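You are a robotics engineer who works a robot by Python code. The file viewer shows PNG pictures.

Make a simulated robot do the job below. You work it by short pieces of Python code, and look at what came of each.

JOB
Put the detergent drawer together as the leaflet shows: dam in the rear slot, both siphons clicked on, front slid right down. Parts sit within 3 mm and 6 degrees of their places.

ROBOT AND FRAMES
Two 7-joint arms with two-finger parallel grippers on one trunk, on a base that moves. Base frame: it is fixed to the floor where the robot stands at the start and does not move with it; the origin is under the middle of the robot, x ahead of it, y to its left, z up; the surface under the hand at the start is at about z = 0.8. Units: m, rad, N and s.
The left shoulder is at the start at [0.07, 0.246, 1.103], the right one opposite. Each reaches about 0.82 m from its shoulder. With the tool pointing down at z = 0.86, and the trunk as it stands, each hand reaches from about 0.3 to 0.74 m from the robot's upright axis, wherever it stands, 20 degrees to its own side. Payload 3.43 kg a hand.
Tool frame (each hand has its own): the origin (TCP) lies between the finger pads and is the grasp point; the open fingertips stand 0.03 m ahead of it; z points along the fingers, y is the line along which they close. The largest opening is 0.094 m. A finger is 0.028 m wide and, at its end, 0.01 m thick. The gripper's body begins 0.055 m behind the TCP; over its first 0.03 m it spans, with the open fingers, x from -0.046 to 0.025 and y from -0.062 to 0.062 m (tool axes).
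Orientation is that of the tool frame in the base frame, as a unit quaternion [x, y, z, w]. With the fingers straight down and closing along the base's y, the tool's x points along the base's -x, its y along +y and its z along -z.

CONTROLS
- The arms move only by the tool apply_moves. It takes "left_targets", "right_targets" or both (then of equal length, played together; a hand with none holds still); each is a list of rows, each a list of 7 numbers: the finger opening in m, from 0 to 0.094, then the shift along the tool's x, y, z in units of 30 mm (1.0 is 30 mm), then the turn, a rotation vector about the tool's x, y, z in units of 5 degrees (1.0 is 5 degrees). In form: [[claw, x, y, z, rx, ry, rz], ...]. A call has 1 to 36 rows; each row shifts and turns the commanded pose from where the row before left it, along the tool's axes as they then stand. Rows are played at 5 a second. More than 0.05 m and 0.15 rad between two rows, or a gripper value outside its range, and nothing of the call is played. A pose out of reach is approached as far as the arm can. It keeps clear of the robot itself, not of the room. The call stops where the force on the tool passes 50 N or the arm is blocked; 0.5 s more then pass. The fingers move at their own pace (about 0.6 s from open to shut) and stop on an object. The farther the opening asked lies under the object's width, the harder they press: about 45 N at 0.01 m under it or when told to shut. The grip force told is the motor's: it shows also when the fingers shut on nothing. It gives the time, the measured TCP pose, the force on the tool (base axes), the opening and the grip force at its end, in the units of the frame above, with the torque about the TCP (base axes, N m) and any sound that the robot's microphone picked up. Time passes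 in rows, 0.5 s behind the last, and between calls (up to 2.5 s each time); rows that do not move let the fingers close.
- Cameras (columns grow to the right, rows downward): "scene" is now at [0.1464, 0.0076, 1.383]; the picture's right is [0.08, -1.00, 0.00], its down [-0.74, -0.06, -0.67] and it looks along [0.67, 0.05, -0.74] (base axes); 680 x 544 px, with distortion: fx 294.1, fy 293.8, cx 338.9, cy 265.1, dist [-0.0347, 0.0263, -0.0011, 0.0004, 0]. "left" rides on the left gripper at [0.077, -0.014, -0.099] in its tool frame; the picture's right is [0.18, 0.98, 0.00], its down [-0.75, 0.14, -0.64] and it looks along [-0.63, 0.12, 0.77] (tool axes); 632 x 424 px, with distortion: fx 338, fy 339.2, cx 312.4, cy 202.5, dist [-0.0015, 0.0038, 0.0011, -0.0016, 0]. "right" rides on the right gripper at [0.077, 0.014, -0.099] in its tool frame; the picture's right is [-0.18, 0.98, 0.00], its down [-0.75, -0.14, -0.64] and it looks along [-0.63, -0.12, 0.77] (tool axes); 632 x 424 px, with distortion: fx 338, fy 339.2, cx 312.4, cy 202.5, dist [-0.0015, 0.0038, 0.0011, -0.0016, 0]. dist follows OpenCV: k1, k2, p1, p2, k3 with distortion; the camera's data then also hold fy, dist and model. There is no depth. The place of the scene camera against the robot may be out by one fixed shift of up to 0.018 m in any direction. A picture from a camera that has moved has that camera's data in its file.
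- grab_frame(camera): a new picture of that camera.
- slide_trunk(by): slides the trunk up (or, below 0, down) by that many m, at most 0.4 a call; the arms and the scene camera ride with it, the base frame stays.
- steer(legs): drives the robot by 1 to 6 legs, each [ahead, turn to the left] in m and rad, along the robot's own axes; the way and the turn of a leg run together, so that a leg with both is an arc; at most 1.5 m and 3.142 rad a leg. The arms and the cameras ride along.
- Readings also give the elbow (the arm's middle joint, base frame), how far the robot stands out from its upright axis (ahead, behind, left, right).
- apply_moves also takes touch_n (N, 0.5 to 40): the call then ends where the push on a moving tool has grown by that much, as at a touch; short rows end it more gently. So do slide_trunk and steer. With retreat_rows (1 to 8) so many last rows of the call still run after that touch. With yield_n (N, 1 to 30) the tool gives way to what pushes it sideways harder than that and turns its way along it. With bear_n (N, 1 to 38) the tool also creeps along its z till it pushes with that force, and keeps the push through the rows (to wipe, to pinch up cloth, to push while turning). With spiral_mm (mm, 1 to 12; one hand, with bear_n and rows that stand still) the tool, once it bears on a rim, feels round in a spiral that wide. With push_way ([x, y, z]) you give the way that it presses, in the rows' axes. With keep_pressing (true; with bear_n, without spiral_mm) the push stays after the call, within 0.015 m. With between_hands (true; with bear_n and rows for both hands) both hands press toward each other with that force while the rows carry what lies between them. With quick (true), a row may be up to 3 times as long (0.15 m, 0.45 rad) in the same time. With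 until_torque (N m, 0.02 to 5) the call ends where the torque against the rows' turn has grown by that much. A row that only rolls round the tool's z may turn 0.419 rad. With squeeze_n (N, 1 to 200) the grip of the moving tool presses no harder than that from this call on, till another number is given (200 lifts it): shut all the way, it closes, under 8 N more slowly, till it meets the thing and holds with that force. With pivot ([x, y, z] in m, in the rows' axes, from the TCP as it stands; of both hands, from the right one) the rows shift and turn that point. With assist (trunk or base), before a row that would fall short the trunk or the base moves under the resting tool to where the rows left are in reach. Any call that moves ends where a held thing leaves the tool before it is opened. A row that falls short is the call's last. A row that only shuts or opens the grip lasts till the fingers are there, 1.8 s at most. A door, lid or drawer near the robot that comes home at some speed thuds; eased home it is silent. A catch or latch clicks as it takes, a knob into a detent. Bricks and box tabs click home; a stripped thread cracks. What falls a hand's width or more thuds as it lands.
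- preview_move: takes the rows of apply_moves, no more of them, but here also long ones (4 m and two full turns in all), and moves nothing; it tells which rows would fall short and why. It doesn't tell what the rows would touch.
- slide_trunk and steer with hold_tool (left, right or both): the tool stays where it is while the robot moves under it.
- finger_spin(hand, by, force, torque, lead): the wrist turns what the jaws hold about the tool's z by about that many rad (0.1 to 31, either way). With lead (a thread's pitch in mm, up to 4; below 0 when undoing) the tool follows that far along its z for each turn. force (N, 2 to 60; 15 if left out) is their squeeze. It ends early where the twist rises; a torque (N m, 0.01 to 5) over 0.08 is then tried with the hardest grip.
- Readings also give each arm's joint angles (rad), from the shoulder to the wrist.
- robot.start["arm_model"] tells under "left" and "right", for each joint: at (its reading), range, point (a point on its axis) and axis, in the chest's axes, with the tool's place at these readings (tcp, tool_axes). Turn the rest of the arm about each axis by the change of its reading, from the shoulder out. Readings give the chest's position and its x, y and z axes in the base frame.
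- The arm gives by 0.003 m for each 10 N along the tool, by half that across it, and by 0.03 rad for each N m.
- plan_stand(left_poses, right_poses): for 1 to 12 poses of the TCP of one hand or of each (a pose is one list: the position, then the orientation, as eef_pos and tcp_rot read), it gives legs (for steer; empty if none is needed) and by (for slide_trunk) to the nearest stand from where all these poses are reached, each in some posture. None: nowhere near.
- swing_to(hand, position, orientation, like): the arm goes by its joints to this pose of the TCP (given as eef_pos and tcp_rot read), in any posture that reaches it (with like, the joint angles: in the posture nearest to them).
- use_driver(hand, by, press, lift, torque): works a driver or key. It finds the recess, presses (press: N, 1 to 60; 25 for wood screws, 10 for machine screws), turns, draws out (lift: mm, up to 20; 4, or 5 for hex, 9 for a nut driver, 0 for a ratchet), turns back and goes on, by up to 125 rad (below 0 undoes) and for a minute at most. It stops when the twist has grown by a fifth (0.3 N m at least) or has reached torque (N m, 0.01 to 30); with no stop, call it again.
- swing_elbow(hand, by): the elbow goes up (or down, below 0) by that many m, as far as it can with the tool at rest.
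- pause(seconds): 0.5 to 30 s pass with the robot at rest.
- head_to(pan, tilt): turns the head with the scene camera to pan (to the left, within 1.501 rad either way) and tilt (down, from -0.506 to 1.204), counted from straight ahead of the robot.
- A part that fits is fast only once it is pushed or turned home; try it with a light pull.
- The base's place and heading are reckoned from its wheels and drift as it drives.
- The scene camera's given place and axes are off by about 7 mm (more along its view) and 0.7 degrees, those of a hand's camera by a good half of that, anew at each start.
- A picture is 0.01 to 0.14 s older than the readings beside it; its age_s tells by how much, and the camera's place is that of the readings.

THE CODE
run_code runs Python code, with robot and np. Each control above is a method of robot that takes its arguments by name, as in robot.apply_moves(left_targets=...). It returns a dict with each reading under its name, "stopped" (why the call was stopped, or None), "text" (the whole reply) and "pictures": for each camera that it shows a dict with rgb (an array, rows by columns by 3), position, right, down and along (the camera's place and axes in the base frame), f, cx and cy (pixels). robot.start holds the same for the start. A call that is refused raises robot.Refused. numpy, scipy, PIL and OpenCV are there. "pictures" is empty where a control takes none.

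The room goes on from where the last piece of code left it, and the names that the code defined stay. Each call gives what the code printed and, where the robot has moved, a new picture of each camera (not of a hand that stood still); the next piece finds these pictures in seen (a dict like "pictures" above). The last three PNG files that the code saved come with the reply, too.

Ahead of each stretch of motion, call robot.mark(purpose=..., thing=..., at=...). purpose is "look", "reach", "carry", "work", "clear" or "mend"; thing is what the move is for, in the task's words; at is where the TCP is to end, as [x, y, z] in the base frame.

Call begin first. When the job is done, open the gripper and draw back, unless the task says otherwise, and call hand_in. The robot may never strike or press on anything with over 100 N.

Request:
begin()

```text
The code runs in /workdir/runs/start0.
time_s: 0.0
left_eef_pos: [0.3943, 0.2416, 1.0804]
left_tcp_rot: [0.0, 1.0, 0.0, -0.001]
left_force: [-0.5, -0.7, 1.0]
left_torque: [0.02, -0.02, 0.02]
left_width: 0.094
left_gripper_force: 0.1
left_joint angles: [2.84, 0.946, 0.679, 2.098, 1.655, 1.827, -2.902]
left_elbow: [0.1476, 0.4709, 1.2693]
right_eef_pos: [0.4021, -0.1344, 1.1131]
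right_tcp_rot: [0.0, 1.0, 0.0, 0.0]
right_force: [0.9, 0.1, -0.3]
right_torque: [0.0, -0.02, 0.01]
right_width: 0.0939
right_gripper_force: 0.2
right_joint angles: [2.539, 0.707, 1.101, 1.941, 1.695, 1.881, -2.695]
right_elbow: [0.2167, -0.4137, 1.2934]
trunk travel left (down, up): [-0.683, 0.157]
robot x, y, heading: [-0.001, 0.0029, 0.006]
stands out: [0.457, 0.272, 0.55, 0.488]
chest position: [0.0001, -0.0001, 1.1035]
chest axes: [[1.0, 0.0, -0.0001], [0.0, 1.0, 0.0], [0.0001, 0.0, 1.0]]
head pan, tilt: [0.077, 0.834]
at 0 s; pictures: scene, right, left
```

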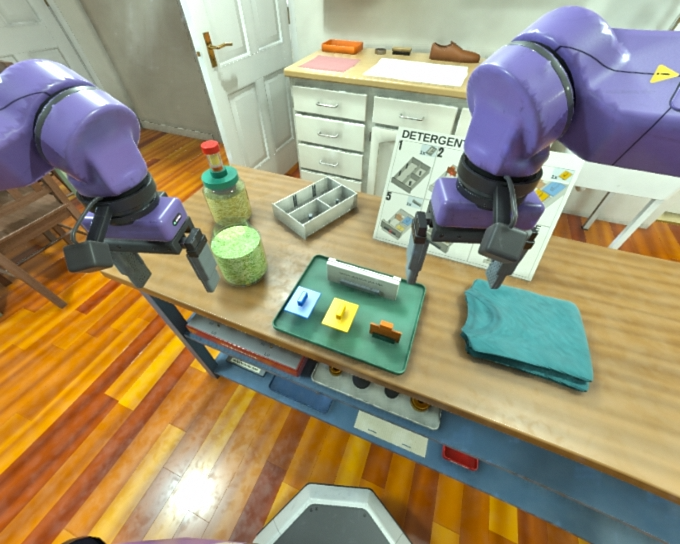

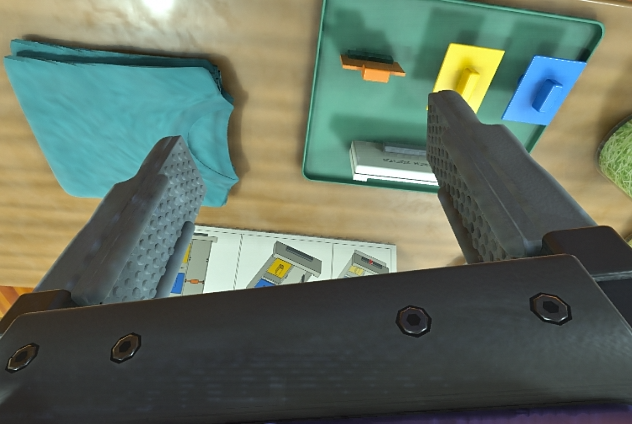

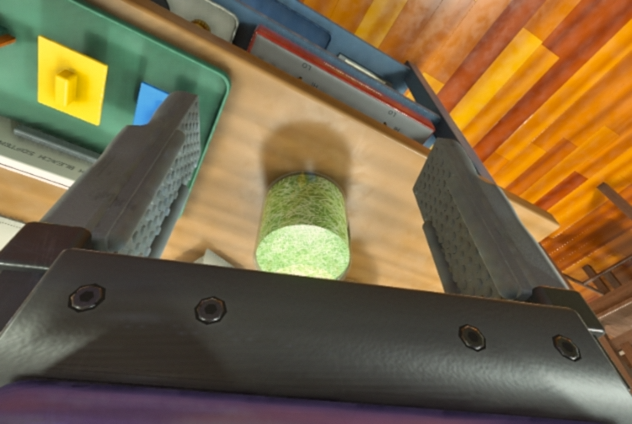

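```python
import cv2, json
from PIL import Image
from scipy.spatial.transform import Rotation as R
print(robot.start.keys())
P=robot.start['pictures']
for k,v in P.items():
    print(k,{a:(b if a!='rgb' else b.shape) for a,b in v.items()})
print(robot.start['arm_model'])
def crop(p,box,s,name):
    im=p['rgb'] if isinstance(p,dict) else p
    x0,y0,x1,y1=box
    c=cv2.resize(np.ascontiguousarray(im[y0:y1,x0:x1]),None,fx=s,fy=s,interpolation=cv2.INTER_CUBIC)
    Image.fromarray(c).save(name)
crop(P['scene'],(360,110,600,300),5,'a.png')
crop(P['scene'],(250,160,450,390),5,'b.png')
crop(P['right'],(150,0,632,310),2.5,'c.png')
```

```text
dict_keys(['stopped', 'text', 'time_s', 'left_eef_pos', 'left_tcp_rot', 'left_force', 'left_torque', 'left_width', 'left_gripper_force', 'left_joint angles', 'left_elbow', 'right_eef_pos', 'right_tcp_rot', 'right_force', 'right_torque', 'right_width', 'right_gripper_force', 'right_joint angles', 'right_elbow', 'trunk travel left (down, up)', 'robot x, y, heading', 'stands out', 'chest position', 'chest axes', 'head pan, tilt', 'pictures', 'arm_model'])
scene {'position': array([0.1464, 0.0076, 1.383 ]), 'right': array([ 0.0773, -0.997 ,  0.    ]), 'down': array([-0.7389, -0.0573, -0.6714]), 'along': array([ 0.6694,  0.0519, -0.7411]), 'f': 294.1, 'cx': 338.9, 'cy': 265.1, 'fy': 293.8, 'dist': array([-0.0347,  0.0263, -0.0011,  0.0004,  0.    ]), 'model': 'radial', 'age_s': 0.095, 'rgb': (544, 680, 3)}
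right {'position': array([ 0.324 , -0.1204,  1.2129]), 'right': array([ 1.852e-01,  9.827e-01, -1.000e-04]), 'down': array([ 0.754 , -0.142 ,  0.6413]), 'along': array([ 0.6302, -0.1188, -0.7673]), 'f': 338.0, 'cx': 312.4, 'cy': 202.5, 'fy': 339.2, 'dist': array([-0.0015,  0.0038,  0.0011, -0.0016,  0.    ]), 'model': 'radial', 'age_s': 0.117, 'rgb': (424, 632, 3)}
left {'position': array([0.3158, 0.2285, 1.1797]), 'right': array([-1.842e-01,  9.829e-01,  3.000e-04]), 'down': array([0.7549, 0.1412, 0.6406]), 'along': array([ 0.6295,  0.1183, -0.7679]), 'f': 338.0, 'cx': 312.4, 'cy': 202.5, 'fy': 339.2, 'dist': array([-0.0015,  0.0038,  0.0011, -0.0016,  0.    ]), 'model': 'radial', 'age_s': 0.09, 'rgb': (424, 632, 3)}
{'left': {'at': [2.84, 0.94632, 0.67911, 2.09754, 1.65457, 1.82701, -2.90318], 'range': [[-1.15192, 2.96706], [-0.40143, 2.56563], [-2.56563, 2.56563], [0.03491, 2.51327], [-2.86234, 2.86234], [-2.86234, 2.86234], [-3.00197, 3.00197]], 'point': [[0.0699, 0.177, 0.0001], [0.0699, 0.2462, 0.0001], [0.085, 0.3167, 0.0486], [0.1467, 0.4702, 0.1693], [0.2379, 0.4079, 0.1811], [0.3938, 0.2429, 0.1674], [0.3939, 0.2429, 0.1124]], 'axis': [[0.0, -1.0, 0.0], [-0.9549, 0.0, 0.2969], [-0.1736, -0.8112, -0.5584], [0.4123, 0.4551, -0.7893], [-0.6858, 0.7253, 0.06], [0.2044, 0.8415, 0.5001], [-0.0001, 0.0001, 1.0]], 'slides': [False, False, False, False, False, False, False], 'tcp': [0.3939, 0.2429, -0.0226], 'tool_axes': [[-1.0, 0.0, -0.0001], [0.0, 1.0, -0.0001], [0.0001, -0.0001, -1.0]]}, 'right': {'at': [2.53876, 0.70721, 1.10113, 1.94028, 1.69506, 1.88216, -2.69392], 'range': [[-1.15192, 2.96706], [-0.40143, 2.56563], [-2.56563, 2.56563], [0.03491, 2.51327], [-2.86234, 2.86234], [-2.86234, 2.86234], [-3.00197, 3.00197]], 'point': [[0.0699, -0.1771, 0.0001], [0.0699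, -0.2463, 0.0001], [0.1073, -0.3028, 0.0545], [0.2154, -0.4143, 0.1879], [0.2882, -0.3323, 0.2054], [0.4015, -0.1351, 0.2008], [0.4015, -0.1351, 0.1458]], 'axis': [[0.0, -1.0, 0.0], [0.8238, 0.0, -0.5668], [0.4309, -0.6497, 0.6263], [-0.5679, 0.344, 0.7477], [0.4983, 0.8668, -0.0204], [-0.3747, 0.7806, -0.5002], [0.0002, 0.0, -1.0]], 'slides': [False, False, False, False, False, False, False], 'tcp': [0.4016, -0.1351, 0.0108], 'tool_axes': [[-1.0, 0.0001, -0.0002], [0.0001, 1.0, 0.0], [0.0002, 0.0, -1.0]]}}
at 0 s; pictures: a.png, b.png, c.png
```

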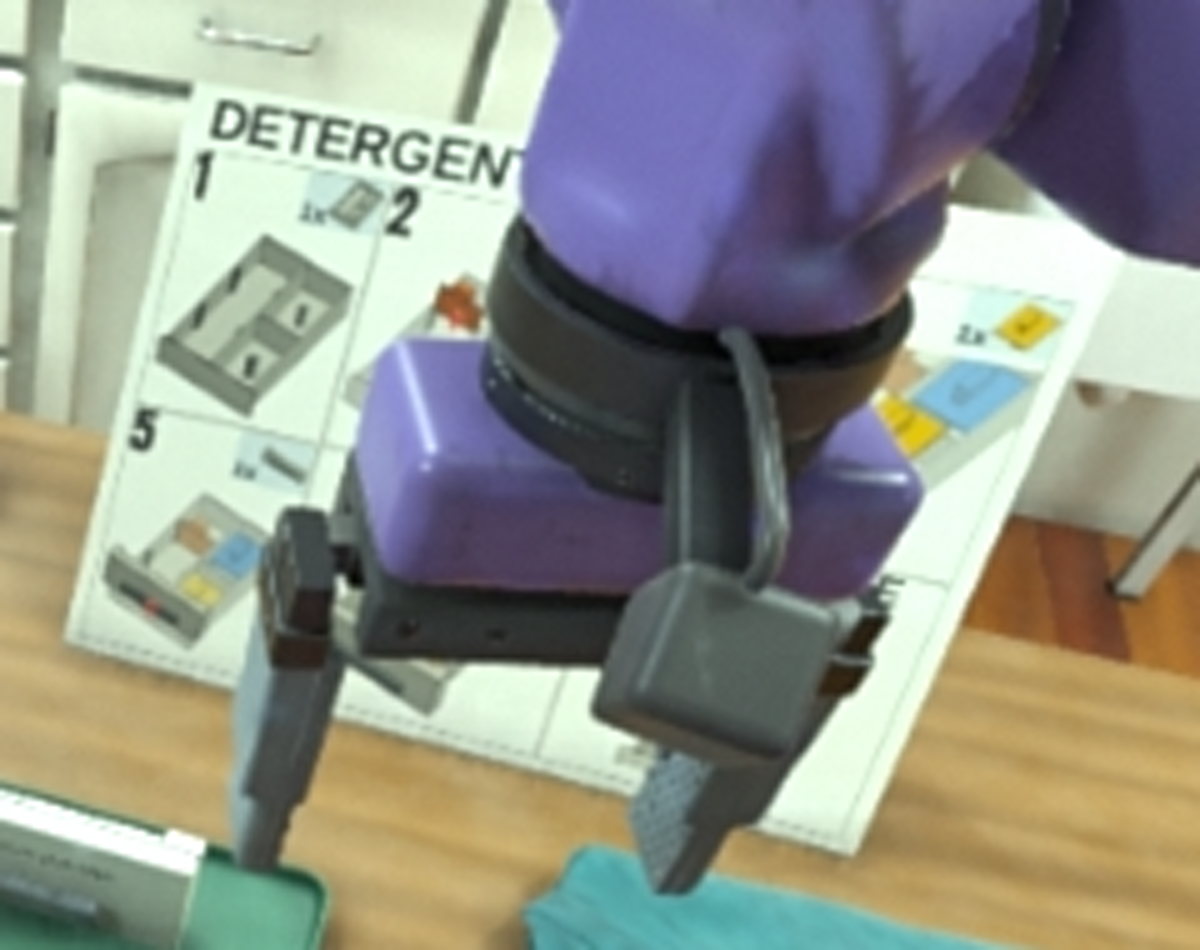

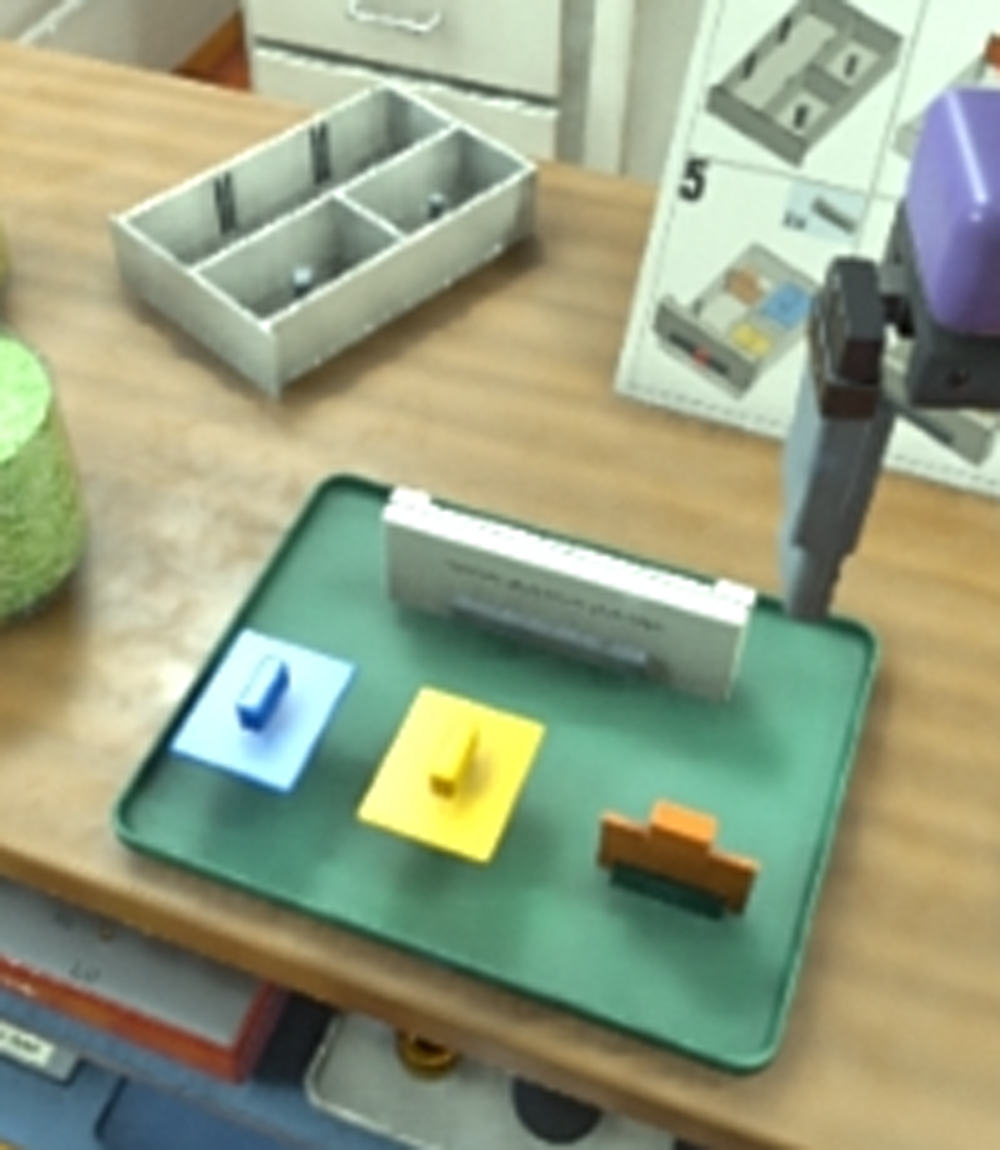

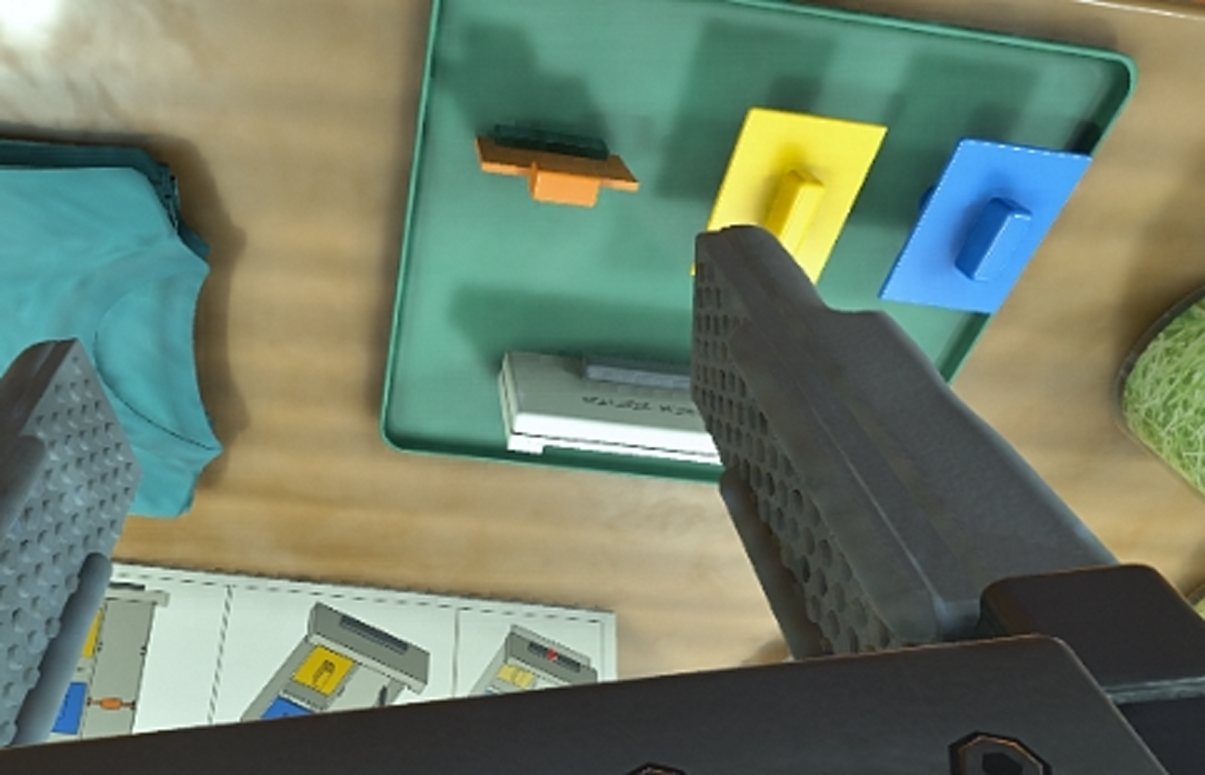

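```python
def Kd(p): return np.array([[p['f'],0,p['cx']],[0,p['fy'],p['cy']],[0,0,1.]]),np.array(p['dist'],float)
def Rc(p):
    M=np.array([p['right'],p['down'],p['along']],float).T
    u,s,vt=np.linalg.svd(M); return u@vt
def ray(p,uv):
    K,d=Kd(p)
    x=cv2.undistortPoints(np.array(uv,float).reshape(-1,1,2),K,d).reshape(2)
    v=Rc(p)@np.array([x[0],x[1],1.]); return np.array(p['position'],float),v/np.linalg.norm(v)
def onz(p,uv,z):
    o,v=ray(p,uv); return o+v*(z-o[2])/v[2]
def proj(p,X):
    K,d=Kd(p); X=np.array(X,float).reshape(-1,3)
    Xc=(X-p['position'])@Rc(p)
    return cv2.projectPoints(Xc,np.zeros(3),np.zeros(3),K,d)[0].reshape(-1,2)
def tri(*obs):
    A=np.zeros((3,3));b=np.zeros(3)
    rs=[ray(p,uv) for p,uv in obs]
    for o,v in rs:
        M=np.eye(3)-np.outer(v,v);A+=M;b+=M@o
    X=np.linalg.solve(A,b)
    return X,[round(float(np.linalg.norm(np.cross(X-o,v))),4) for o,v in rs]
np.set_printoptions(precision=4,suppress=True,linewidth=150)
S0,R0,L0=P['scene'],P['right'],P['left']
def sb(x,y): return (250+(x+.5)/5-.5,160+(y+.5)/5-.5)
def rc(x,y): return (150+(x+.5)/2.5-.5,(y+.5)/2.5-.5)
pairs={'blue nl':(sb(172,748),rc(1090,156)),'blue nr':(sb(288,792),rc(961,140)),'blue fr':(sb(357,665),rc(880,298)),'blue fl':(sb(246,630),rc(998,312)),
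'yel nl':(sb(359,818),rc(886,127)),'yel nr':(sb(487,862),rc(750,108)),
'dam tl':(sb(603,815),rc(638,187)),'dam tr':(sb(759,862),rc(481,167)),
'front top r':(sb(750,615),rc(513,415)),'leaf bl':(sb(616,390),rc(617,612))}
for k,(a,b) in pairs.items(): print(k,tri((S0,a),(R0,b)))
for z in (0.84,0.85):
    print(z)
    for k,a in {'nl':(113,220),'nr':(272,331),'fr':(536,167),'fl':(385,84)}.items(): print(k,onz(S0,sb(*a),z))
print(onz(S0,sb(277,394),0.8))
for k,a in {'leaf br':(531,281),'leaf bl':(373,238),'green':(243,275),'jar':(233,225),'edge1':(104,272),'edge2':(679,499),'back1':(300,177),'back2':(679,263)}.items(): print(k,onz(S0,a,0.8))
crop(S0,(265,168,365,245),11,'a.png')
crop(L0,(0,0,260,270),4,'b.png')
crop(R0,(160,215,410,300),5,'c.png')
```

```text
blue nl (array([0.502 , 0.1579, 0.8264]), [0.0034, 0.0034])
blue nr (array([0.4865, 0.1031, 0.8211]), [0.0036, 0.0036])
blue fr (array([0.5617, 0.0819, 0.817 ]), [0.0033, 0.0033])
blue fl (array([0.5751, 0.1375, 0.8238]), [0.0018, 0.0018])
yel nl (array([0.475 , 0.0697, 0.8213]), [0.0043, 0.0043])
yel nr (array([0.4573, 0.0116, 0.8202]), [0.0057, 0.0057])
dam tl (array([ 0.4817, -0.0377,  0.8241]), [0.006, 0.006])
dam tr (array([ 0.4576, -0.105 ,  0.8329]), [0.0085, 0.0085])
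front top r (array([ 0.5977, -0.1077,  0.8234]), [0.007, 0.007])
leaf bl (array([ 0.8487, -0.0466,  0.7449]), [0.0007, 0.0007])
0.84
nl [0.8763 0.2706 0.84  ]
nr [0.7793 0.156  0.84  ]
fr [0.9528 0.0125 0.84  ]
fl [1.0444 0.1197 0.84  ]
0.85
nl [0.8628 0.2657 0.85  ]
nr [0.7677 0.1533 0.85  ]
fr [0.938  0.0124 0.85  ]
fl [1.0278 0.1176 0.85  ]
[0.7702 0.1551 0.8   ]
leaf br [ 0.6556 -0.4485  0.8   ]
leaf bl [ 0.7872 -0.0426  0.8   ]
green [0.6188 0.2948 0.8   ]
jar [0.8133 0.3852 0.8   ]
edge1 [0.5995 0.667  0.8   ]
edge2 [ 0.2303 -0.5071  0.8   ]
back1 [1.0991 0.2254 0.8   ]
back2 [ 0.7496 -0.8611  0.8   ]
at 0 s; pictures: a.png, b.png, c.png
```

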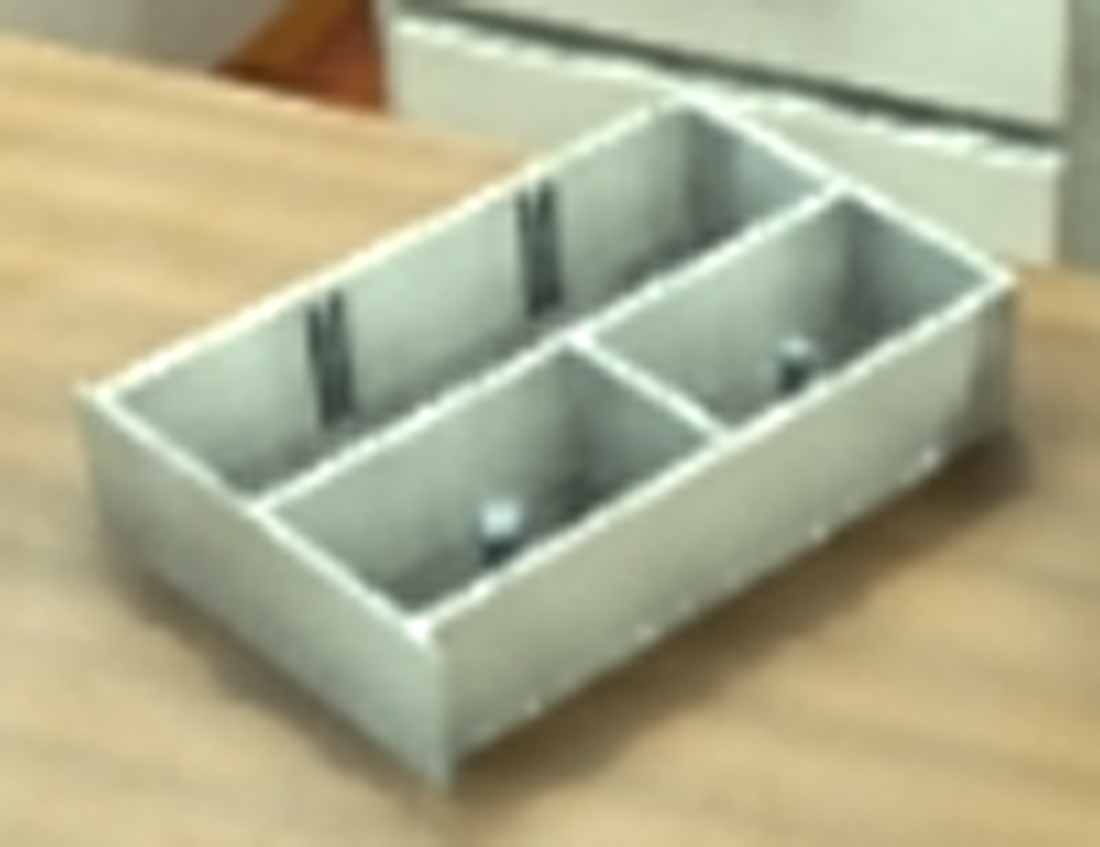

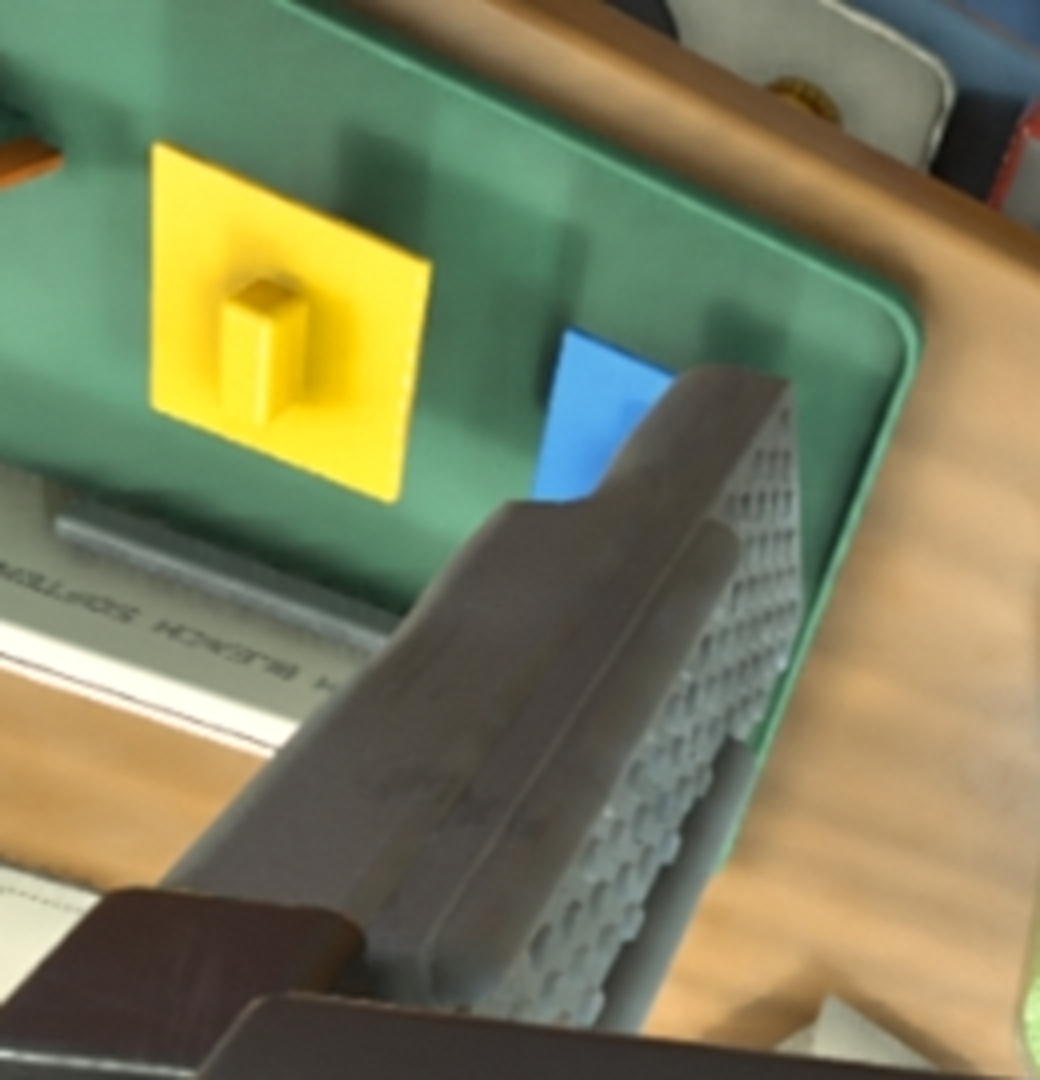

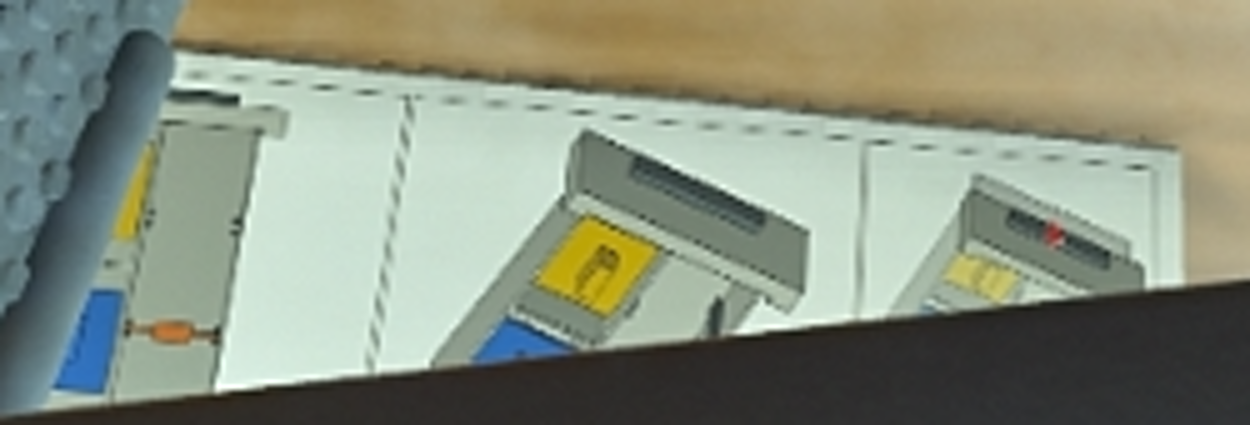

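```python
def lb(x,y): return ((x+.5)/4-.5,(y+.5)/4-.5)
def sa(x,y): return (265+(x+.5)/11-.5,168+(y+.5)/11-.5)
T={'yel nl':(sb(359,818),rc(886,127),lb(431,266)),'yel nr':(sb(487,862),rc(750,108),lb(154,143)),'blue nr':(sb(288,792),rc(961,140),lb(567,330)),'dam tl':(sb(603,815),rc(638,187),lb(62,160))}
for k,(a,b,c) in T.items(): print(k,'RL',tri((R0,b),(L0,c)),'SL',tri((S0,a),(L0,c)),'SR',tri((S0,a),(R0,b)))
print('yel fl',tri((S0,sb(424,687)),(L0,lb(397,503))),'fr',tri((S0,sb(546,725)),(L0,lb(151,406))))
print('drawer near bottom',tri((S0,sa(445,792)),(L0,lb(832,996))))
for z in (0.76,0.78,0.8): print(z,onz(S0,sa(445,792),z),onz(L0,lb(832,996),z))
print('tray nl',tri((S0,sb(117,835)),(R0,rc(1133,62)),(L0,lb(918,315))))
print('tray fr',tri((S0,sb(874,630)),(R0,rc(385,445))))
for z in (0.15,0.2,0.25,0.3): print('base front',z,onz(S0,(338,485),z),onz(S0,(308,484),z),onz(S0,(371,489),z))
print('leg foot',onz(S0,(217,378),0))
for z in (0.1,0.15,0.2,0.25): print('shelf',z,onz(S0,(222,378),z),onz(S0,(600,543),z))
crop(S0,(90,260,680,544),2.2,'a.png')
def quat(yaw,pitch=0):
    # fingers down; yaw = heading of the side opposite the camera; pitch>0 leans fingers toward that heading
    return (R.from_euler('z',yaw,degrees=True)*R.from_euler('y',-pitch,degrees=True)*R.from_quat([0,1,0,0])).as_quat()
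for h in ('left','right'):
    r=robot.plan_stand(**{h+'_poses':[[0.97,0.14,0.87]+list(quat(-40))]})
    print(h,r)
```

```text
yel nl RL (array([0.46  , 0.0547, 0.8458]), [0.0017, 0.0017]) SL (array([0.4495, 0.0666, 0.8693]), [0.0013, 0.0013]) SR (array([0.475 , 0.0697, 0.8213]), [0.0043, 0.0043])
yel nr RL (array([ 0.4425, -0.001 ,  0.8462]), [0.0013, 0.0013]) SL (array([0.4337, 0.0144, 0.8694]), [0.0013, 0.0013]) SR (array([0.4573, 0.0116, 0.8202]), [0.0057, 0.0057])
blue nr RL (array([0.47  , 0.0852, 0.8473]), [0.0022, 0.0022]) SL (array([0.4572, 0.096 , 0.873 ]), [0.0012, 0.0012]) SR (array([0.4865, 0.1031, 0.8211]), [0.0036, 0.0036])
dam tl RL (array([ 0.4674, -0.0421,  0.8231]), [0.0087, 0.0087]) SL (array([ 0.4604, -0.0293,  0.847 ]), [0.0116, 0.0116]) SR (array([ 0.4817, -0.0377,  0.8241]), [0.006, 0.006])
yel fl (array([0.5139, 0.0463, 0.8694]), [0.0028, 0.0028]) fr (array([ 0.4984, -0.0064,  0.8689]), [0.003, 0.003])
drawer near bottom (array([0.7212, 0.144 , 0.8356]), [0.0044, 0.0044])
0.76 [0.8078 0.1645 0.76  ] [0.802  0.1258 0.76  ]
0.78 [0.7866 0.1594 0.78  ] [0.7788 0.1307 0.78  ]
0.8 [0.7653 0.1544 0.8   ] [0.7556 0.1356 0.8   ]
tray nl (array([0.4613, 0.1688, 0.8212]), [0.0067, 0.0044, 0.0042])
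tray fr (array([ 0.6681, -0.196 ,  0.7317]), [0.007, 0.007])
base front 0.15 [0.2533 0.0192 0.15  ] [0.248  0.1212 0.15  ] [ 0.251  -0.0926  0.15  ]
base front 0.2 [0.2489 0.0187 0.2   ] [0.2439 0.1166 0.2   ] [ 0.2468 -0.0885  0.2   ]
base front 0.25 [0.2446 0.0182 0.25  ] [0.2398 0.112  0.25  ] [ 0.2425 -0.0845  0.25  ]
base front 0.3 [0.2403 0.0178 0.3   ] [0.2356 0.1073 0.3   ] [ 0.2383 -0.0804  0.3   ]
leg foot [0.6296 0.6247 0.    ]
shelf 0.1 [0.5965 0.5581 0.1   ] [ 0.1891 -0.8123  0.1   ]
shelf 0.15 [0.579  0.5367 0.15  ] [ 0.1875 -0.7804  0.15  ]
shelf 0.2 [0.5614 0.5152 0.2   ] [ 0.1858 -0.7484  0.2   ]
shelf 0.25 [0.5439 0.4937 0.25  ] [ 0.1841 -0.7165  0.25  ]
left {'stopped': None, 'text': 'legs: [[0.0, 0.927], [0.375, 0.0], [0.0, -1.974]]\nby: 0.0', 'legs': [[0.0, 0.927], [0.375, 0.0], [0.0, -1.974]], 'by': 0.0, 'pictures': {}}
right {'stopped': None, 'text': 'legs: [[0.0, 1.052], [0.6047, 0.0], [0.0, -0.529]]\nby: 0.0', 'legs': [[0.0, 1.052], [0.6047, 0.0], [0.0, -0.529]], 'by': 0.0, 'pictures': {}}
at 0 s; pictures: scene, a.png
```

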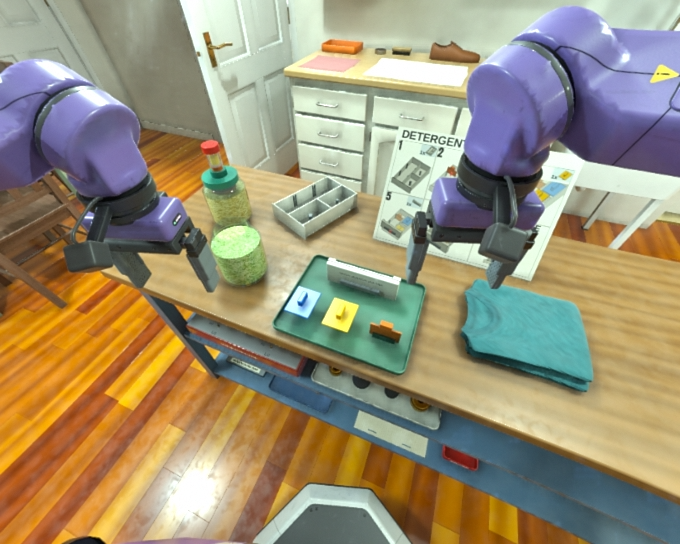

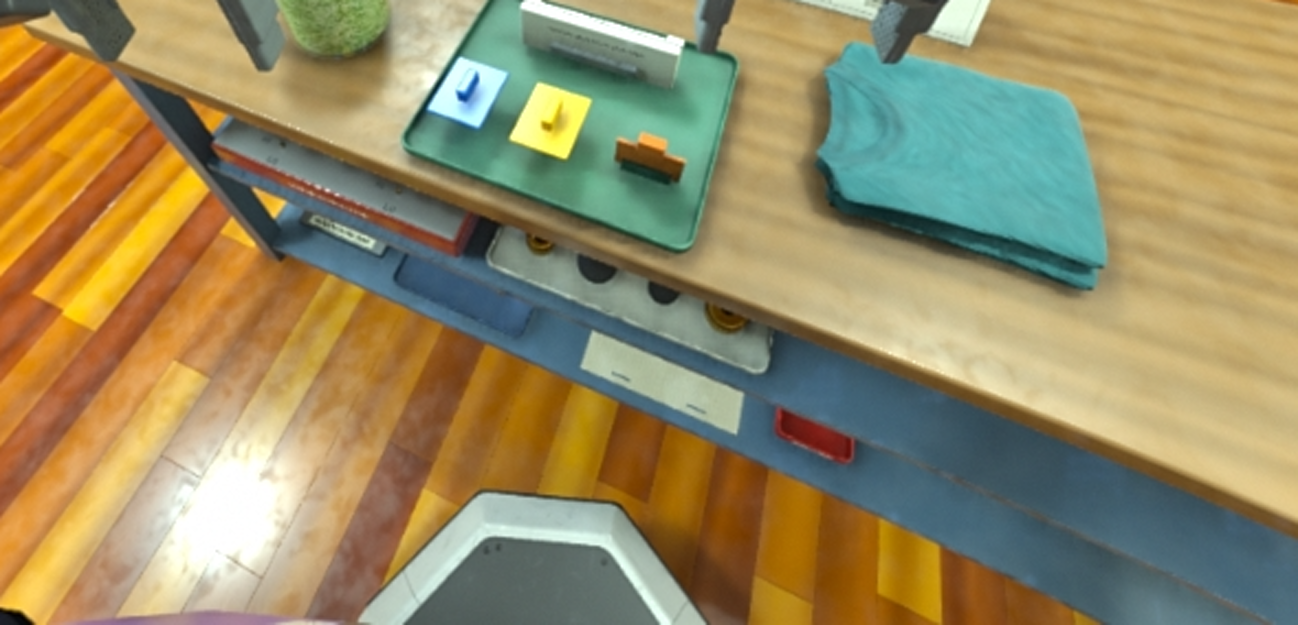

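```python
from scipy.optimize import least_squares
AM=robot.start['arm_model']
def fk(h,q,full=False):
    m=AM[h]; Rm=np.eye(3); t=np.zeros(3); pts=[]
    for i in range(7):
        a=np.array(m['axis'][i]);a/=np.linalg.norm(a);p=np.array(m['point'][i])
        pts.append(Rm@p+t)
        Ri=cv2.Rodrigues(a*(q[i]-m['at'][i]))[0]
        t=Rm@(p-Ri@p)+t; Rm=Rm@Ri
    P_=Rm@np.array(m['tcp'])+t; O=Rm@np.array(m['tool_axes']).T
    return (P_,O,pts) if full else (P_,O)
def ik(h,pos,qt,stand,q0,w=0.003):
    x,y,th,z=stand
    Rb=R.from_euler('z',th).as_matrix()
    p=Rb.T@(np.array(pos)-[x,y,z]); O=Rb.T@R.from_quat(qt).as_matrix()
    rg=np.array(AM[h]['range']); q0=np.clip(q0,rg[:,0]+1e-3,rg[:,1]-1e-3)
    def f(q):
        P_,O_=fk(h,q)
        return np.r_[P_-p,0.3*R.from_matrix(O_@O.T).as_rotvec(),w*(q-q0)*[1,1,1,.3,.3,.3,.3]]
    s=least_squares(f,q0,bounds=(rg[:,0],rg[:,1]))
    return s.x,np.linalg.norm(s.fun[:6])
zt=0.855
for k,a in {'nl':(100,400),'nr':(420,632),'fr':(1012,278),'fl':(683,95),'slot rear L':(537,172),'slot front L':(326,283),'mid n':(255,508),'mid f':(845,185),'cross l':(578,338),'cross r':(722,440)}.items(): print(k,onz(S0,sa(*a),zt))
print('chair',onz(S0,(66,305),0),onz(S0,(0,312),0))
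poses={'dam':([0.455,-0.085,0.87],-17),'dam90':([0.455,-0.085,0.87],-107),'blue':([0.515,0.10,0.88],-17),'blue hi':([0.515,0.10,0.97],-17),'yel':([0.485,0.015,0.88],-17),'front':([0.6,-0.04,0.87],-107),
'slot':([0.93,0.125,0.88],-40),'slot90':([0.93,0.125,0.88],-130),'rear':([0.91,0.06,0.89],-40),'fsi':([0.82,0.135,0.89],-40),'fpl':([0.80,0.2,0.88],-130)}
q00=np.array(AM['left']['at'])
for stand in [(0.2,0.29,np.radians(-60),1.1035),(0.19,0.29,np.radians(-70),1.1035)]:
  for q0 in (q00,np.r_[q00[:6],2.0],np.r_[q00[:4],-0.3,-1.8,0]):
    print(stand,q0)
    for k,(p,yw) in poses.items():
        q,e=ik('left',p,quat(yw),stand,q0); print('  ',k,np.round(q,2),round(e,4),np.round(fk('left',q,1)[2][3],2))
```

```text
nl [0.8549 0.2587 0.855 ]
nr [0.765 0.156 0.855]
fr [0.9315 0.0132 0.855 ]
fl [1.0209 0.1166 0.855 ]
slot rear L [0.9754 0.1552 0.855 ]
slot front L [0.9142 0.2071 0.855 ]
mid n [0.8114 0.2072 0.855 ]
mid f [0.9753 0.0639 0.855 ]
cross l [0.8932 0.1324 0.855 ]
cross r [0.8498 0.0879 0.855 ]
chair [0.9667 1.6324 0.    ] [0.8975 1.9488 0.    ]
(0.2, 0.29, np.float64(-1.0471975511965976), 1.1035) [ 2.84    0.9463  0.6791  2.0975  1.6546  1.827  -2.9032]
   dam [ 2.17  0.18  0.8   1.78  1.87  1.07 -1.52] 0.0 [0.32 0.28 0.15]
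   dam90 [ 2.02  0.3   0.97  1.81  1.57  1.24 -3.  ] 0.0084 [0.33 0.31 0.11]
   blue [ 2.47  0.78  0.57  2.48  1.47  1.12 -1.38] 0.0 [0.22 0.44 0.15]
   blue hi [ 2.72  0.86  0.66  2.46  1.7   1.38 -1.62] 0.0 [0.17 0.45 0.18]
   yel [ 2.33  0.46  0.73  2.19  1.7   1.04 -1.38] 0.0 [0.28 0.36 0.17]
   front [ 2.27  0.52  0.6   2.01  1.57  0.97 -3.  ] 0.0523 [0.28 0.38 0.15]
   slot [ 2.45  1.1   0.24  1.49  1.57  1.28 -3.  ] 0.0413 [0.18 0.5  0.09]
   slot90 [ 2.38  0.94  0.14  1.3  -0.51 -1.28 -1.03] 0.0 [0.21 0.48 0.1 ]
   rear [ 2.22  1.01  0.52  1.37  1.57  1.37 -3.  ] 0.0308 [0.22 0.48 0.08]
   fsi [ 2.64  1.41  0.35  1.82  1.17  1.66 -2.99] 0.0 [0.12 0.53 0.04]
   fpl [ 2.83  0.54 -0.49  2.02 -0.32 -0.74 -1.27] 0.0 [0.17 0.41 0.22]
(0.2, 0.29, np.float64(-1.0471975511965976), 1.1035) [2.84   0.9463 0.6791 2.0975 1.6546 1.827  2.    ]
   dam [ 1.55 -0.4  -0.82  0.03  2.86  2.68  3.  ] 0.1925 [ 0.34  0.15 -0.03]
   dam90 [ 2.36 -0.05  0.58  1.78  2.36  0.85  3.  ] 0.0001 [0.29 0.21 0.19]
   blue [ 2.97  0.3  -0.32  2.38  2.86  0.86  3.  ] 0.1916 [0.15 0.34 0.26]
   blue hi [ 2.97 -0.15 -0.13  2.06  2.86  1.52  3.  ] 0.166 [0.15 0.21 0.28]
   yel [ 2.55 -0.22 -0.01  1.65  2.86  1.63  3.  ] 0.2246 [0.25 0.18 0.22]
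   front [2.23 0.55 0.63 1.86 1.75 1.12 2.9 ] 0.0 [0.29 0.38 0.14]
   slot [2.33 1.06 0.33 1.3  1.69 1.39 3.  ] 0.0001 [0.2  0.49 0.08]
   slot90 [2.3  1.1  0.39 1.3  1.63 1.42 1.44] 0.0 [0.19 0.5  0.07]
   rear [2.26 0.75 0.18 1.21 2.1  1.27 3.  ] 0.0001 [0.25 0.44 0.12]
   fsi [2.97 1.84 0.27 1.9  0.63 2.11 3.  ] 0.0294 [ 0.09  0.53 -0.07]
   fpl [2.47 1.86 0.71 2.02 0.68 2.07 1.47] 0.0001 [ 0.05  0.53 -0.06]
(0.2, 0.29, np.float64(-1.0471975511965976), 1.1035) [ 2.84    0.9463  0.6791  2.0975 -0.3    -1.8     0.    ]
   dam [ 2.23  0.12  0.74  1.78 -0.61 -1.    2.12] 0.0 [0.31 0.26 0.16]
   dam90 [ 2.19  0.16  0.78  1.78 -0.67 -1.05  0.6 ] 0.0 [0.32 0.27 0.15]
   blue [ 2.52  0.72  0.53  2.48 -1.04 -1.04  2.33] 0.0 [0.22 0.43 0.17]
   blue hi [ 2.79  0.8   0.6   2.46 -0.63 -1.3   2.23] 0.0 [0.17 0.44 0.19]
   yel [ 2.39  0.4   0.67  2.19 -0.83 -0.95  2.25] 0.0 [0.27 0.34 0.18]
   front [ 2.24  0.53  0.62  1.86 -0.77 -1.1   0.35] 0.0 [0.29 0.38 0.14]
   slot [ 2.31  1.08  0.37  1.3  -0.68 -1.41  0.67] 0.0 [0.2  0.5  0.08]
   slot90 [ 2.3   1.1   0.4   1.3  -0.7  -1.43 -0.89] 0.0 [0.19 0.5  0.07]
   rear [ 2.19  0.9   0.43  1.21 -0.56 -1.39  0.71] 0.0 [0.24 0.47 0.09]
   fsi [ 2.64  1.41  0.34  1.82 -0.97 -1.65  1.15] 0.0 [0.12 0.53 0.04]
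   fpl [ 2.5   1.87  0.68  2.02 -1.07 -2.09 -0.26] 0.0001 [ 0.05  0.53 -0.07]
(0.19, 0.29, np.float64(-1.2217304763960306), 1.1035) [ 2.84    0.9463  0.6791  2.0975  1.6546  1.827  -2.9032]
   dam [ 2.25  0.44  0.7   1.97  1.75  1.06 -1.41] 0.0 [0.3  0.35 0.15]
   dam90 [ 2.24  0.44  0.71  1.97  1.74  1.07 -2.97] 0.0 [0.3  0.35 0.15]
   blue [ 2.62  1.09  0.34  2.51  1.32  1.33 -1.48] 0.0258 [0.16 0.5  0.11]
   blue hi [ 2.82  1.25  0.55  2.51  1.4   1.77 -1.71] 0.0221 [0.13 0.52 0.09]
   yel [ 2.43  0.75  0.58  2.35  1.53  1.12 -1.32] 0.0 [0.23 0.43 0.15]
   front [ 2.47  0.69  0.33  2.14  1.57  0.93 -3.  ] 0.0444 [0.23 0.42 0.16]
   slot [ 2.97  1.13 -0.39  1.56  1.64  1.19 -3.  ] 0.0473 [0.12 0.51 0.11]
   slot90 [ 2.74  0.97 -0.4   1.38 -0.39 -1.16 -1.19] 0.0 [0.16 0.49 0.13]
   rear [ 2.72  1.17 -0.02  1.49  1.57  1.33 -3.  ] 0.0329 [0.14 0.51 0.09]
   fsi [ 0.72  1.9   2.18  1.9   1.29  1.53 -3.  ] 0.0016 [0.04 0.53 0.06]
   fpl [ 2.84  0.44 -0.85  2.07  0.07 -0.64 -1.73] 0.0 [0.16 0.39 0.24]
(0.19, 0.29, np.float64(-1.2217304763960306), 1.1035) [2.84   0.9463 0.6791 2.0975 1.6546 1.827  2.    ]
   dam [ 2.01 -0.4  -0.41  0.9   2.86  2.2   3.  ] 0.2247 [0.33 0.14 0.09]
   dam90 [2.49 0.05 0.39 1.97 2.48 0.72 3.  ] 0.0001 [0.27 0.25 0.21]
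   blue [ 2.97  0.34 -0.57  2.41  2.86  0.78  3.  ] 0.1771 [0.14 0.36 0.26]
   blue hi [ 2.97 -0.12 -0.37  2.17  2.86  1.44  3.  ] 0.1623 [0.15 0.22 0.28]
   yel [ 2.88  0.21 -0.28  2.16  2.86  1.14  3.  ] 0.2205 [0.17 0.31 0.26]
   front [2.38 0.86 0.48 2.02 1.56 1.19 2.96] 0.0 [0.23 0.46 0.13]
   slot [2.6  1.64 0.51 1.38 0.93 1.85 2.85] 0.0 [ 0.09  0.54 -0.02]
   slot90 [2.59 1.64 0.52 1.38 0.93 1.85 1.28] 0.0 [ 0.09  0.54 -0.02]
   rear [1.99 1.43 1.02 1.33 1.12 1.75 3.  ] 0.0009 [0.14 0.53 0.01]
   fsi [2.49 1.96 0.81 1.9  0.52 2.22 2.91] 0.0001 [ 0.03  0.52 -0.08]
   fpl [2.31 2.2  1.02 2.07 0.39 2.33 1.18] 0.0001 [-0.03  0.5  -0.11]
(0.19, 0.29, np.float64(-1.2217304763960306), 1.1035) [ 2.84    0.9463  0.6791  2.0975 -0.3    -1.8     0.    ]
   dam [ 2.3   0.37  0.64  1.97 -0.75 -0.99  2.24] 0.0 [0.29 0.34 0.17]
   dam90 [ 2.26  0.41  0.68  1.97 -0.8  -1.04  0.72] 0.0 [0.29 0.35 0.16]
   blue [ 2.73  0.9   0.23  2.51 -1.03 -1.12  2.3 ] 0.0258 [0.17 0.47 0.16]
   blue hi [ 2.97  1.14  0.39  2.51 -0.64 -1.64  2.43] 0.0221 [0.12 0.51 0.12]
   yel [ 2.49  0.69  0.52  2.35 -0.98 -1.04  2.39] 0.0 [0.23 0.42 0.17]
   front [ 2.39  0.85  0.46  2.02 -0.92 -1.17  0.46] 0.0 [0.23 0.45 0.13]
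   slot [ 2.91  1.19 -0.3   1.38 -0.68 -1.36  0.6 ] 0.0001 [0.12 0.52 0.09]
   slot90 [ 2.61  1.64  0.51  1.38 -1.04 -1.85 -0.68] 0.0 [ 0.09  0.54 -0.02]
   rear [ 2.5   1.3   0.33  1.33 -0.81 -1.56  0.84] 0.0 [0.14 0.52 0.05]
   fsi [ 2.97  0.71 -0.61  1.9  -0.42 -0.89  0.45] 0.0001 [0.13 0.45 0.2 ]
   fpl [ 2.41  2.23  0.98  2.07 -1.02 -2.43 -0.2 ] 0.0001 [-0.02  0.49 -0.13]
at 0 s; pictures: none, as the robot has not moved
```

```python
e1=onz(L0,(165,8),0.8);e2=onz(L0,(556,228),0.8);e3=onz(R0,(610,1),0.8)
print(e1,e2,e3)
d=(e2-e3)[:2];d/=np.linalg.norm(d);n=np.array([d[1],-d[0]]);print(n,np.degrees(np.arctan2(n[1],n[0])),[n@e[:2] for e in (e1,e2,e3)])
print('scene edge',[n@onz(S0,a,0.8)[:2] for a in ((104,272),(400,386),(679,495))])
print('leg',n@onz(S0,(217,378),0)[:2],n@onz(L0,(408,63),0)[:2],onz(L0,(408,63),0))
for z in (0.1,0.2): print('shelf',n@onz(L0,(400,62),z)[:2],n@onz(L0,(293,0),z)[:2])
for z in (0.9,0.95,1.0,1.05): print(z,'jar lid',onz(S0,(220,177),z),'bottle',onz(S0,(209,146),z),'green',onz(S0,(236,243),z))
print(onz(S0,(234,221),0.8),onz(S0,(244,268),0.8))
for z in (1.0,1.03,1.06,1.1): print('leaf top',onz(S0,(399,127),z),onz(S0,(584,161),z))
```

```text
[0.4083 0.098  0.8   ] [0.6074 0.6713 0.8   ] [0.4477 0.179  0.8   ]
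[ 0.9512 -0.3086] -17.972961378467026 [np.float64(0.35812944268374974), np.float64(0.37062729679234635), np.float64(0.37062729679234635)]
scene edge [np.float64(0.36441926611647585), np.float64(0.3749910360788492), np.float64(0.3813460135214189)]
leg 0.40609392202835887 0.3995688594826807 [0.6199 0.616  0.    ]
shelf 0.3947181916348017 0.40451625603081354
shelf 0.3794513262724925 0.3883419104058377
0.9 jar lid [0.9184 0.4337 0.9   ] bottle [1.1156 0.5452 0.9   ] green [0.6346 0.292  0.9   ]
0.95 jar lid [0.8384 0.3896 0.95  ] bottle [1.0153 0.4896 0.95  ] green [0.5841 0.2626 0.95  ]
1.0 jar lid [0.7585 0.3455 1.    ] bottle [0.9149 0.4339 1.    ] green [0.5335 0.2331 1.    ]
1.05 jar lid [0.6786 0.3014 1.05  ] bottle [0.8146 0.3783 1.05  ] green [0.483  0.2037 1.05  ]
[0.8323 0.3883 0.8   ] [0.643  0.2994 0.8   ]
leaf top [ 1.0814 -0.1062  1.    ] [ 0.9083 -0.5772  1.    ]
leaf top [ 1.0082 -0.0973  1.03  ] [ 0.8487 -0.5314  1.03  ]
leaf top [ 0.9349 -0.0884  1.06  ] [ 0.789  -0.4856  1.06  ]
leaf top [ 0.8373 -0.0765  1.1   ] [ 0.7094 -0.4245  1.1   ]
at 0 s; pictures: none, as the robot has not moved
```

```python
robot.mark(purpose='reach',thing='dam',at=[0.60,0.11,1.08])
a=np.arctan2(0.33-0.002,0.196)
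r=robot.steer(legs=[[0,a],[0.382,0],[0,-a-np.radians(60)]])
print(r['text'])
if r['stopped'] is None:
    robot.mark(purpose='look',thing='leaflet and drawer',at=list(map(float,r['left_eef_pos'])))
    r=robot.head_to(pan=0.52,tilt=0.83); print(r['text'])
```

```text
time_s: 10.1
left_eef_pos: [0.6032, 0.0983, 1.0809]
left_tcp_rot: [0.515, 0.857, 0.0, 0.0]
left_force: [-0.7, 1.4, 0.6]
left_torque: [-0.01, -0.01, -0.01]
left_width: 0.094
left_gripper_force: 0.0
left_joint angles: [2.84, 0.946, 0.679, 2.096, 1.655, 1.829, -2.904]
left_elbow: [0.6866, 0.4238, 1.2739]
right_eef_pos: [0.2733, -0.0864, 1.1129]
right_tcp_rot: [0.515, 0.857, 0.0, 0.0]
right_force: [-1.2, -0.8, -0.8]
right_torque: [0.02, 0.02, -0.01]
right_width: 0.0939
right_gripper_force: 0.0
right_joint angles: [2.538, 0.707, 1.101, 1.941, 1.695, 1.881, -2.693]
right_elbow: [-0.0613, -0.0543, 1.2892]
trunk travel left (down, up): [-0.683, 0.157]
robot x, y, heading: [0.2042, 0.3312, -1.078]
stands out: [0.457, 0.272, 0.55, 0.487]
chest position: [0.2035, 0.3314, 1.1027]
chest axes: [[0.4693, -0.883, -0.0001], [0.883, 0.4693, -0.0003], [0.0003, 0.0001, 1.0]]
head pan, tilt: [0.077, 0.834]
time_s: 11.4
left_eef_pos: [0.6031, 0.0984, 1.0809]
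left_tcp_rot: [0.515, 0.857, 0.0, 0.0]
left_force: [0.4, 0.6, 0.1]
left_torque: [0.02, 0.01, 0.02]
left_width: 0.094
left_gripper_force: 0.1
left_joint angles: [2.84, 0.946, 0.679, 2.096, 1.655, 1.829, -2.904]
left_elbow: [0.6866, 0.4238, 1.2739]
right_eef_pos: [0.2734, -0.0866, 1.1128]
right_tcp_rot: [0.515, 0.857, 0.0, 0.0]
right_force: [-0.1, -0.5, 0.2]
right_torque: [0.02, -0.01, -0.04]
right_width: 0.0939
right_gripper_force: 0.2
right_joint angles: [2.538, 0.707, 1.101, 1.941, 1.695, 1.881, -2.693]
right_elbow: [-0.0606, -0.0553, 1.289]
trunk travel left (down, up): [-0.683, 0.157]
robot x, y, heading: [0.2042, 0.3312, -1.078]
stands out: [0.457, 0.272, 0.549, 0.488]
chest position: [0.2033, 0.3312, 1.1027]
chest axes: [[0.4702, -0.8826, -0.0001], [0.8826, 0.4702, 0.0], [0.0001, -0.0001, 1.0]]
head pan, tilt: [0.52, 0.831]
at 11 s; pictures: scene, right, left
```

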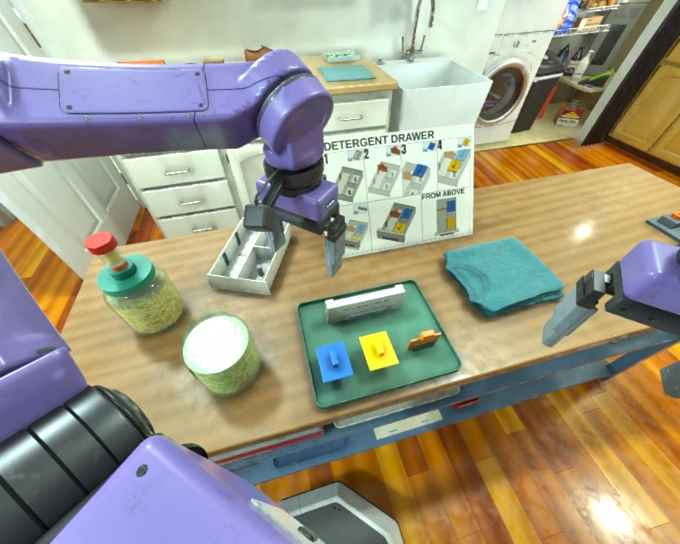

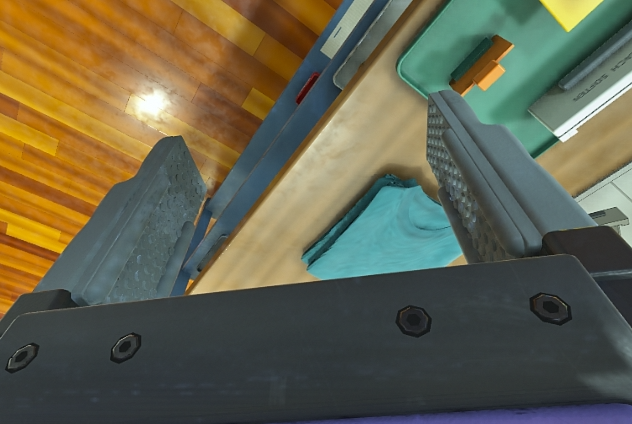

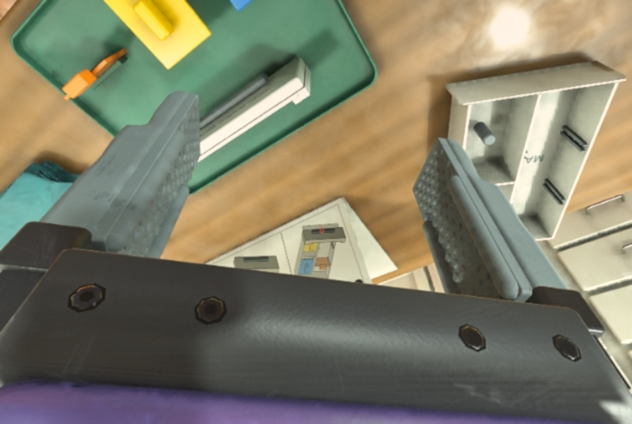

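```python
last=r
def snap(cam,n=5):
    ps=[robot.grab_frame(camera=cam) for _ in range(n)]
    p=dict(ps[-1]['pictures'][cam])
    p['rgb']=np.mean([q['pictures'][cam]['rgb'].astype(float) for q in ps],0).round().astype(np.uint8)
    p['rd']={k:v for k,v in last.items() if k not in('pictures','text')}
    return p
S1=snap('scene');L1=snap('left');R1=snap('right')
g=robot.grab_frame(camera='left');print(g['text'],g.keys())
print(last['left_tcp_rot'],L1['position'],L1['right'],L1['down'],L1['along'])
crop(S1,(315,118,485,260),7,'a.png')
crop(L1,(430,50,632,250),5.5,'b.png')
crop(S1,(290,270,470,410),6.5,'c.png')
```

```text
taken dict_keys(['stopped', 'text', 'taken', 'pictures'])
[0.515, 0.857, 0.0, 0.0] [0.5541 0.1605 1.1794] [ 0.781   0.6245 -0.    ] [ 0.4795 -0.5996  0.6408] [ 0.4001 -0.5005 -0.7677]
at 11 s; pictures: a.png, b.png, c.png
```

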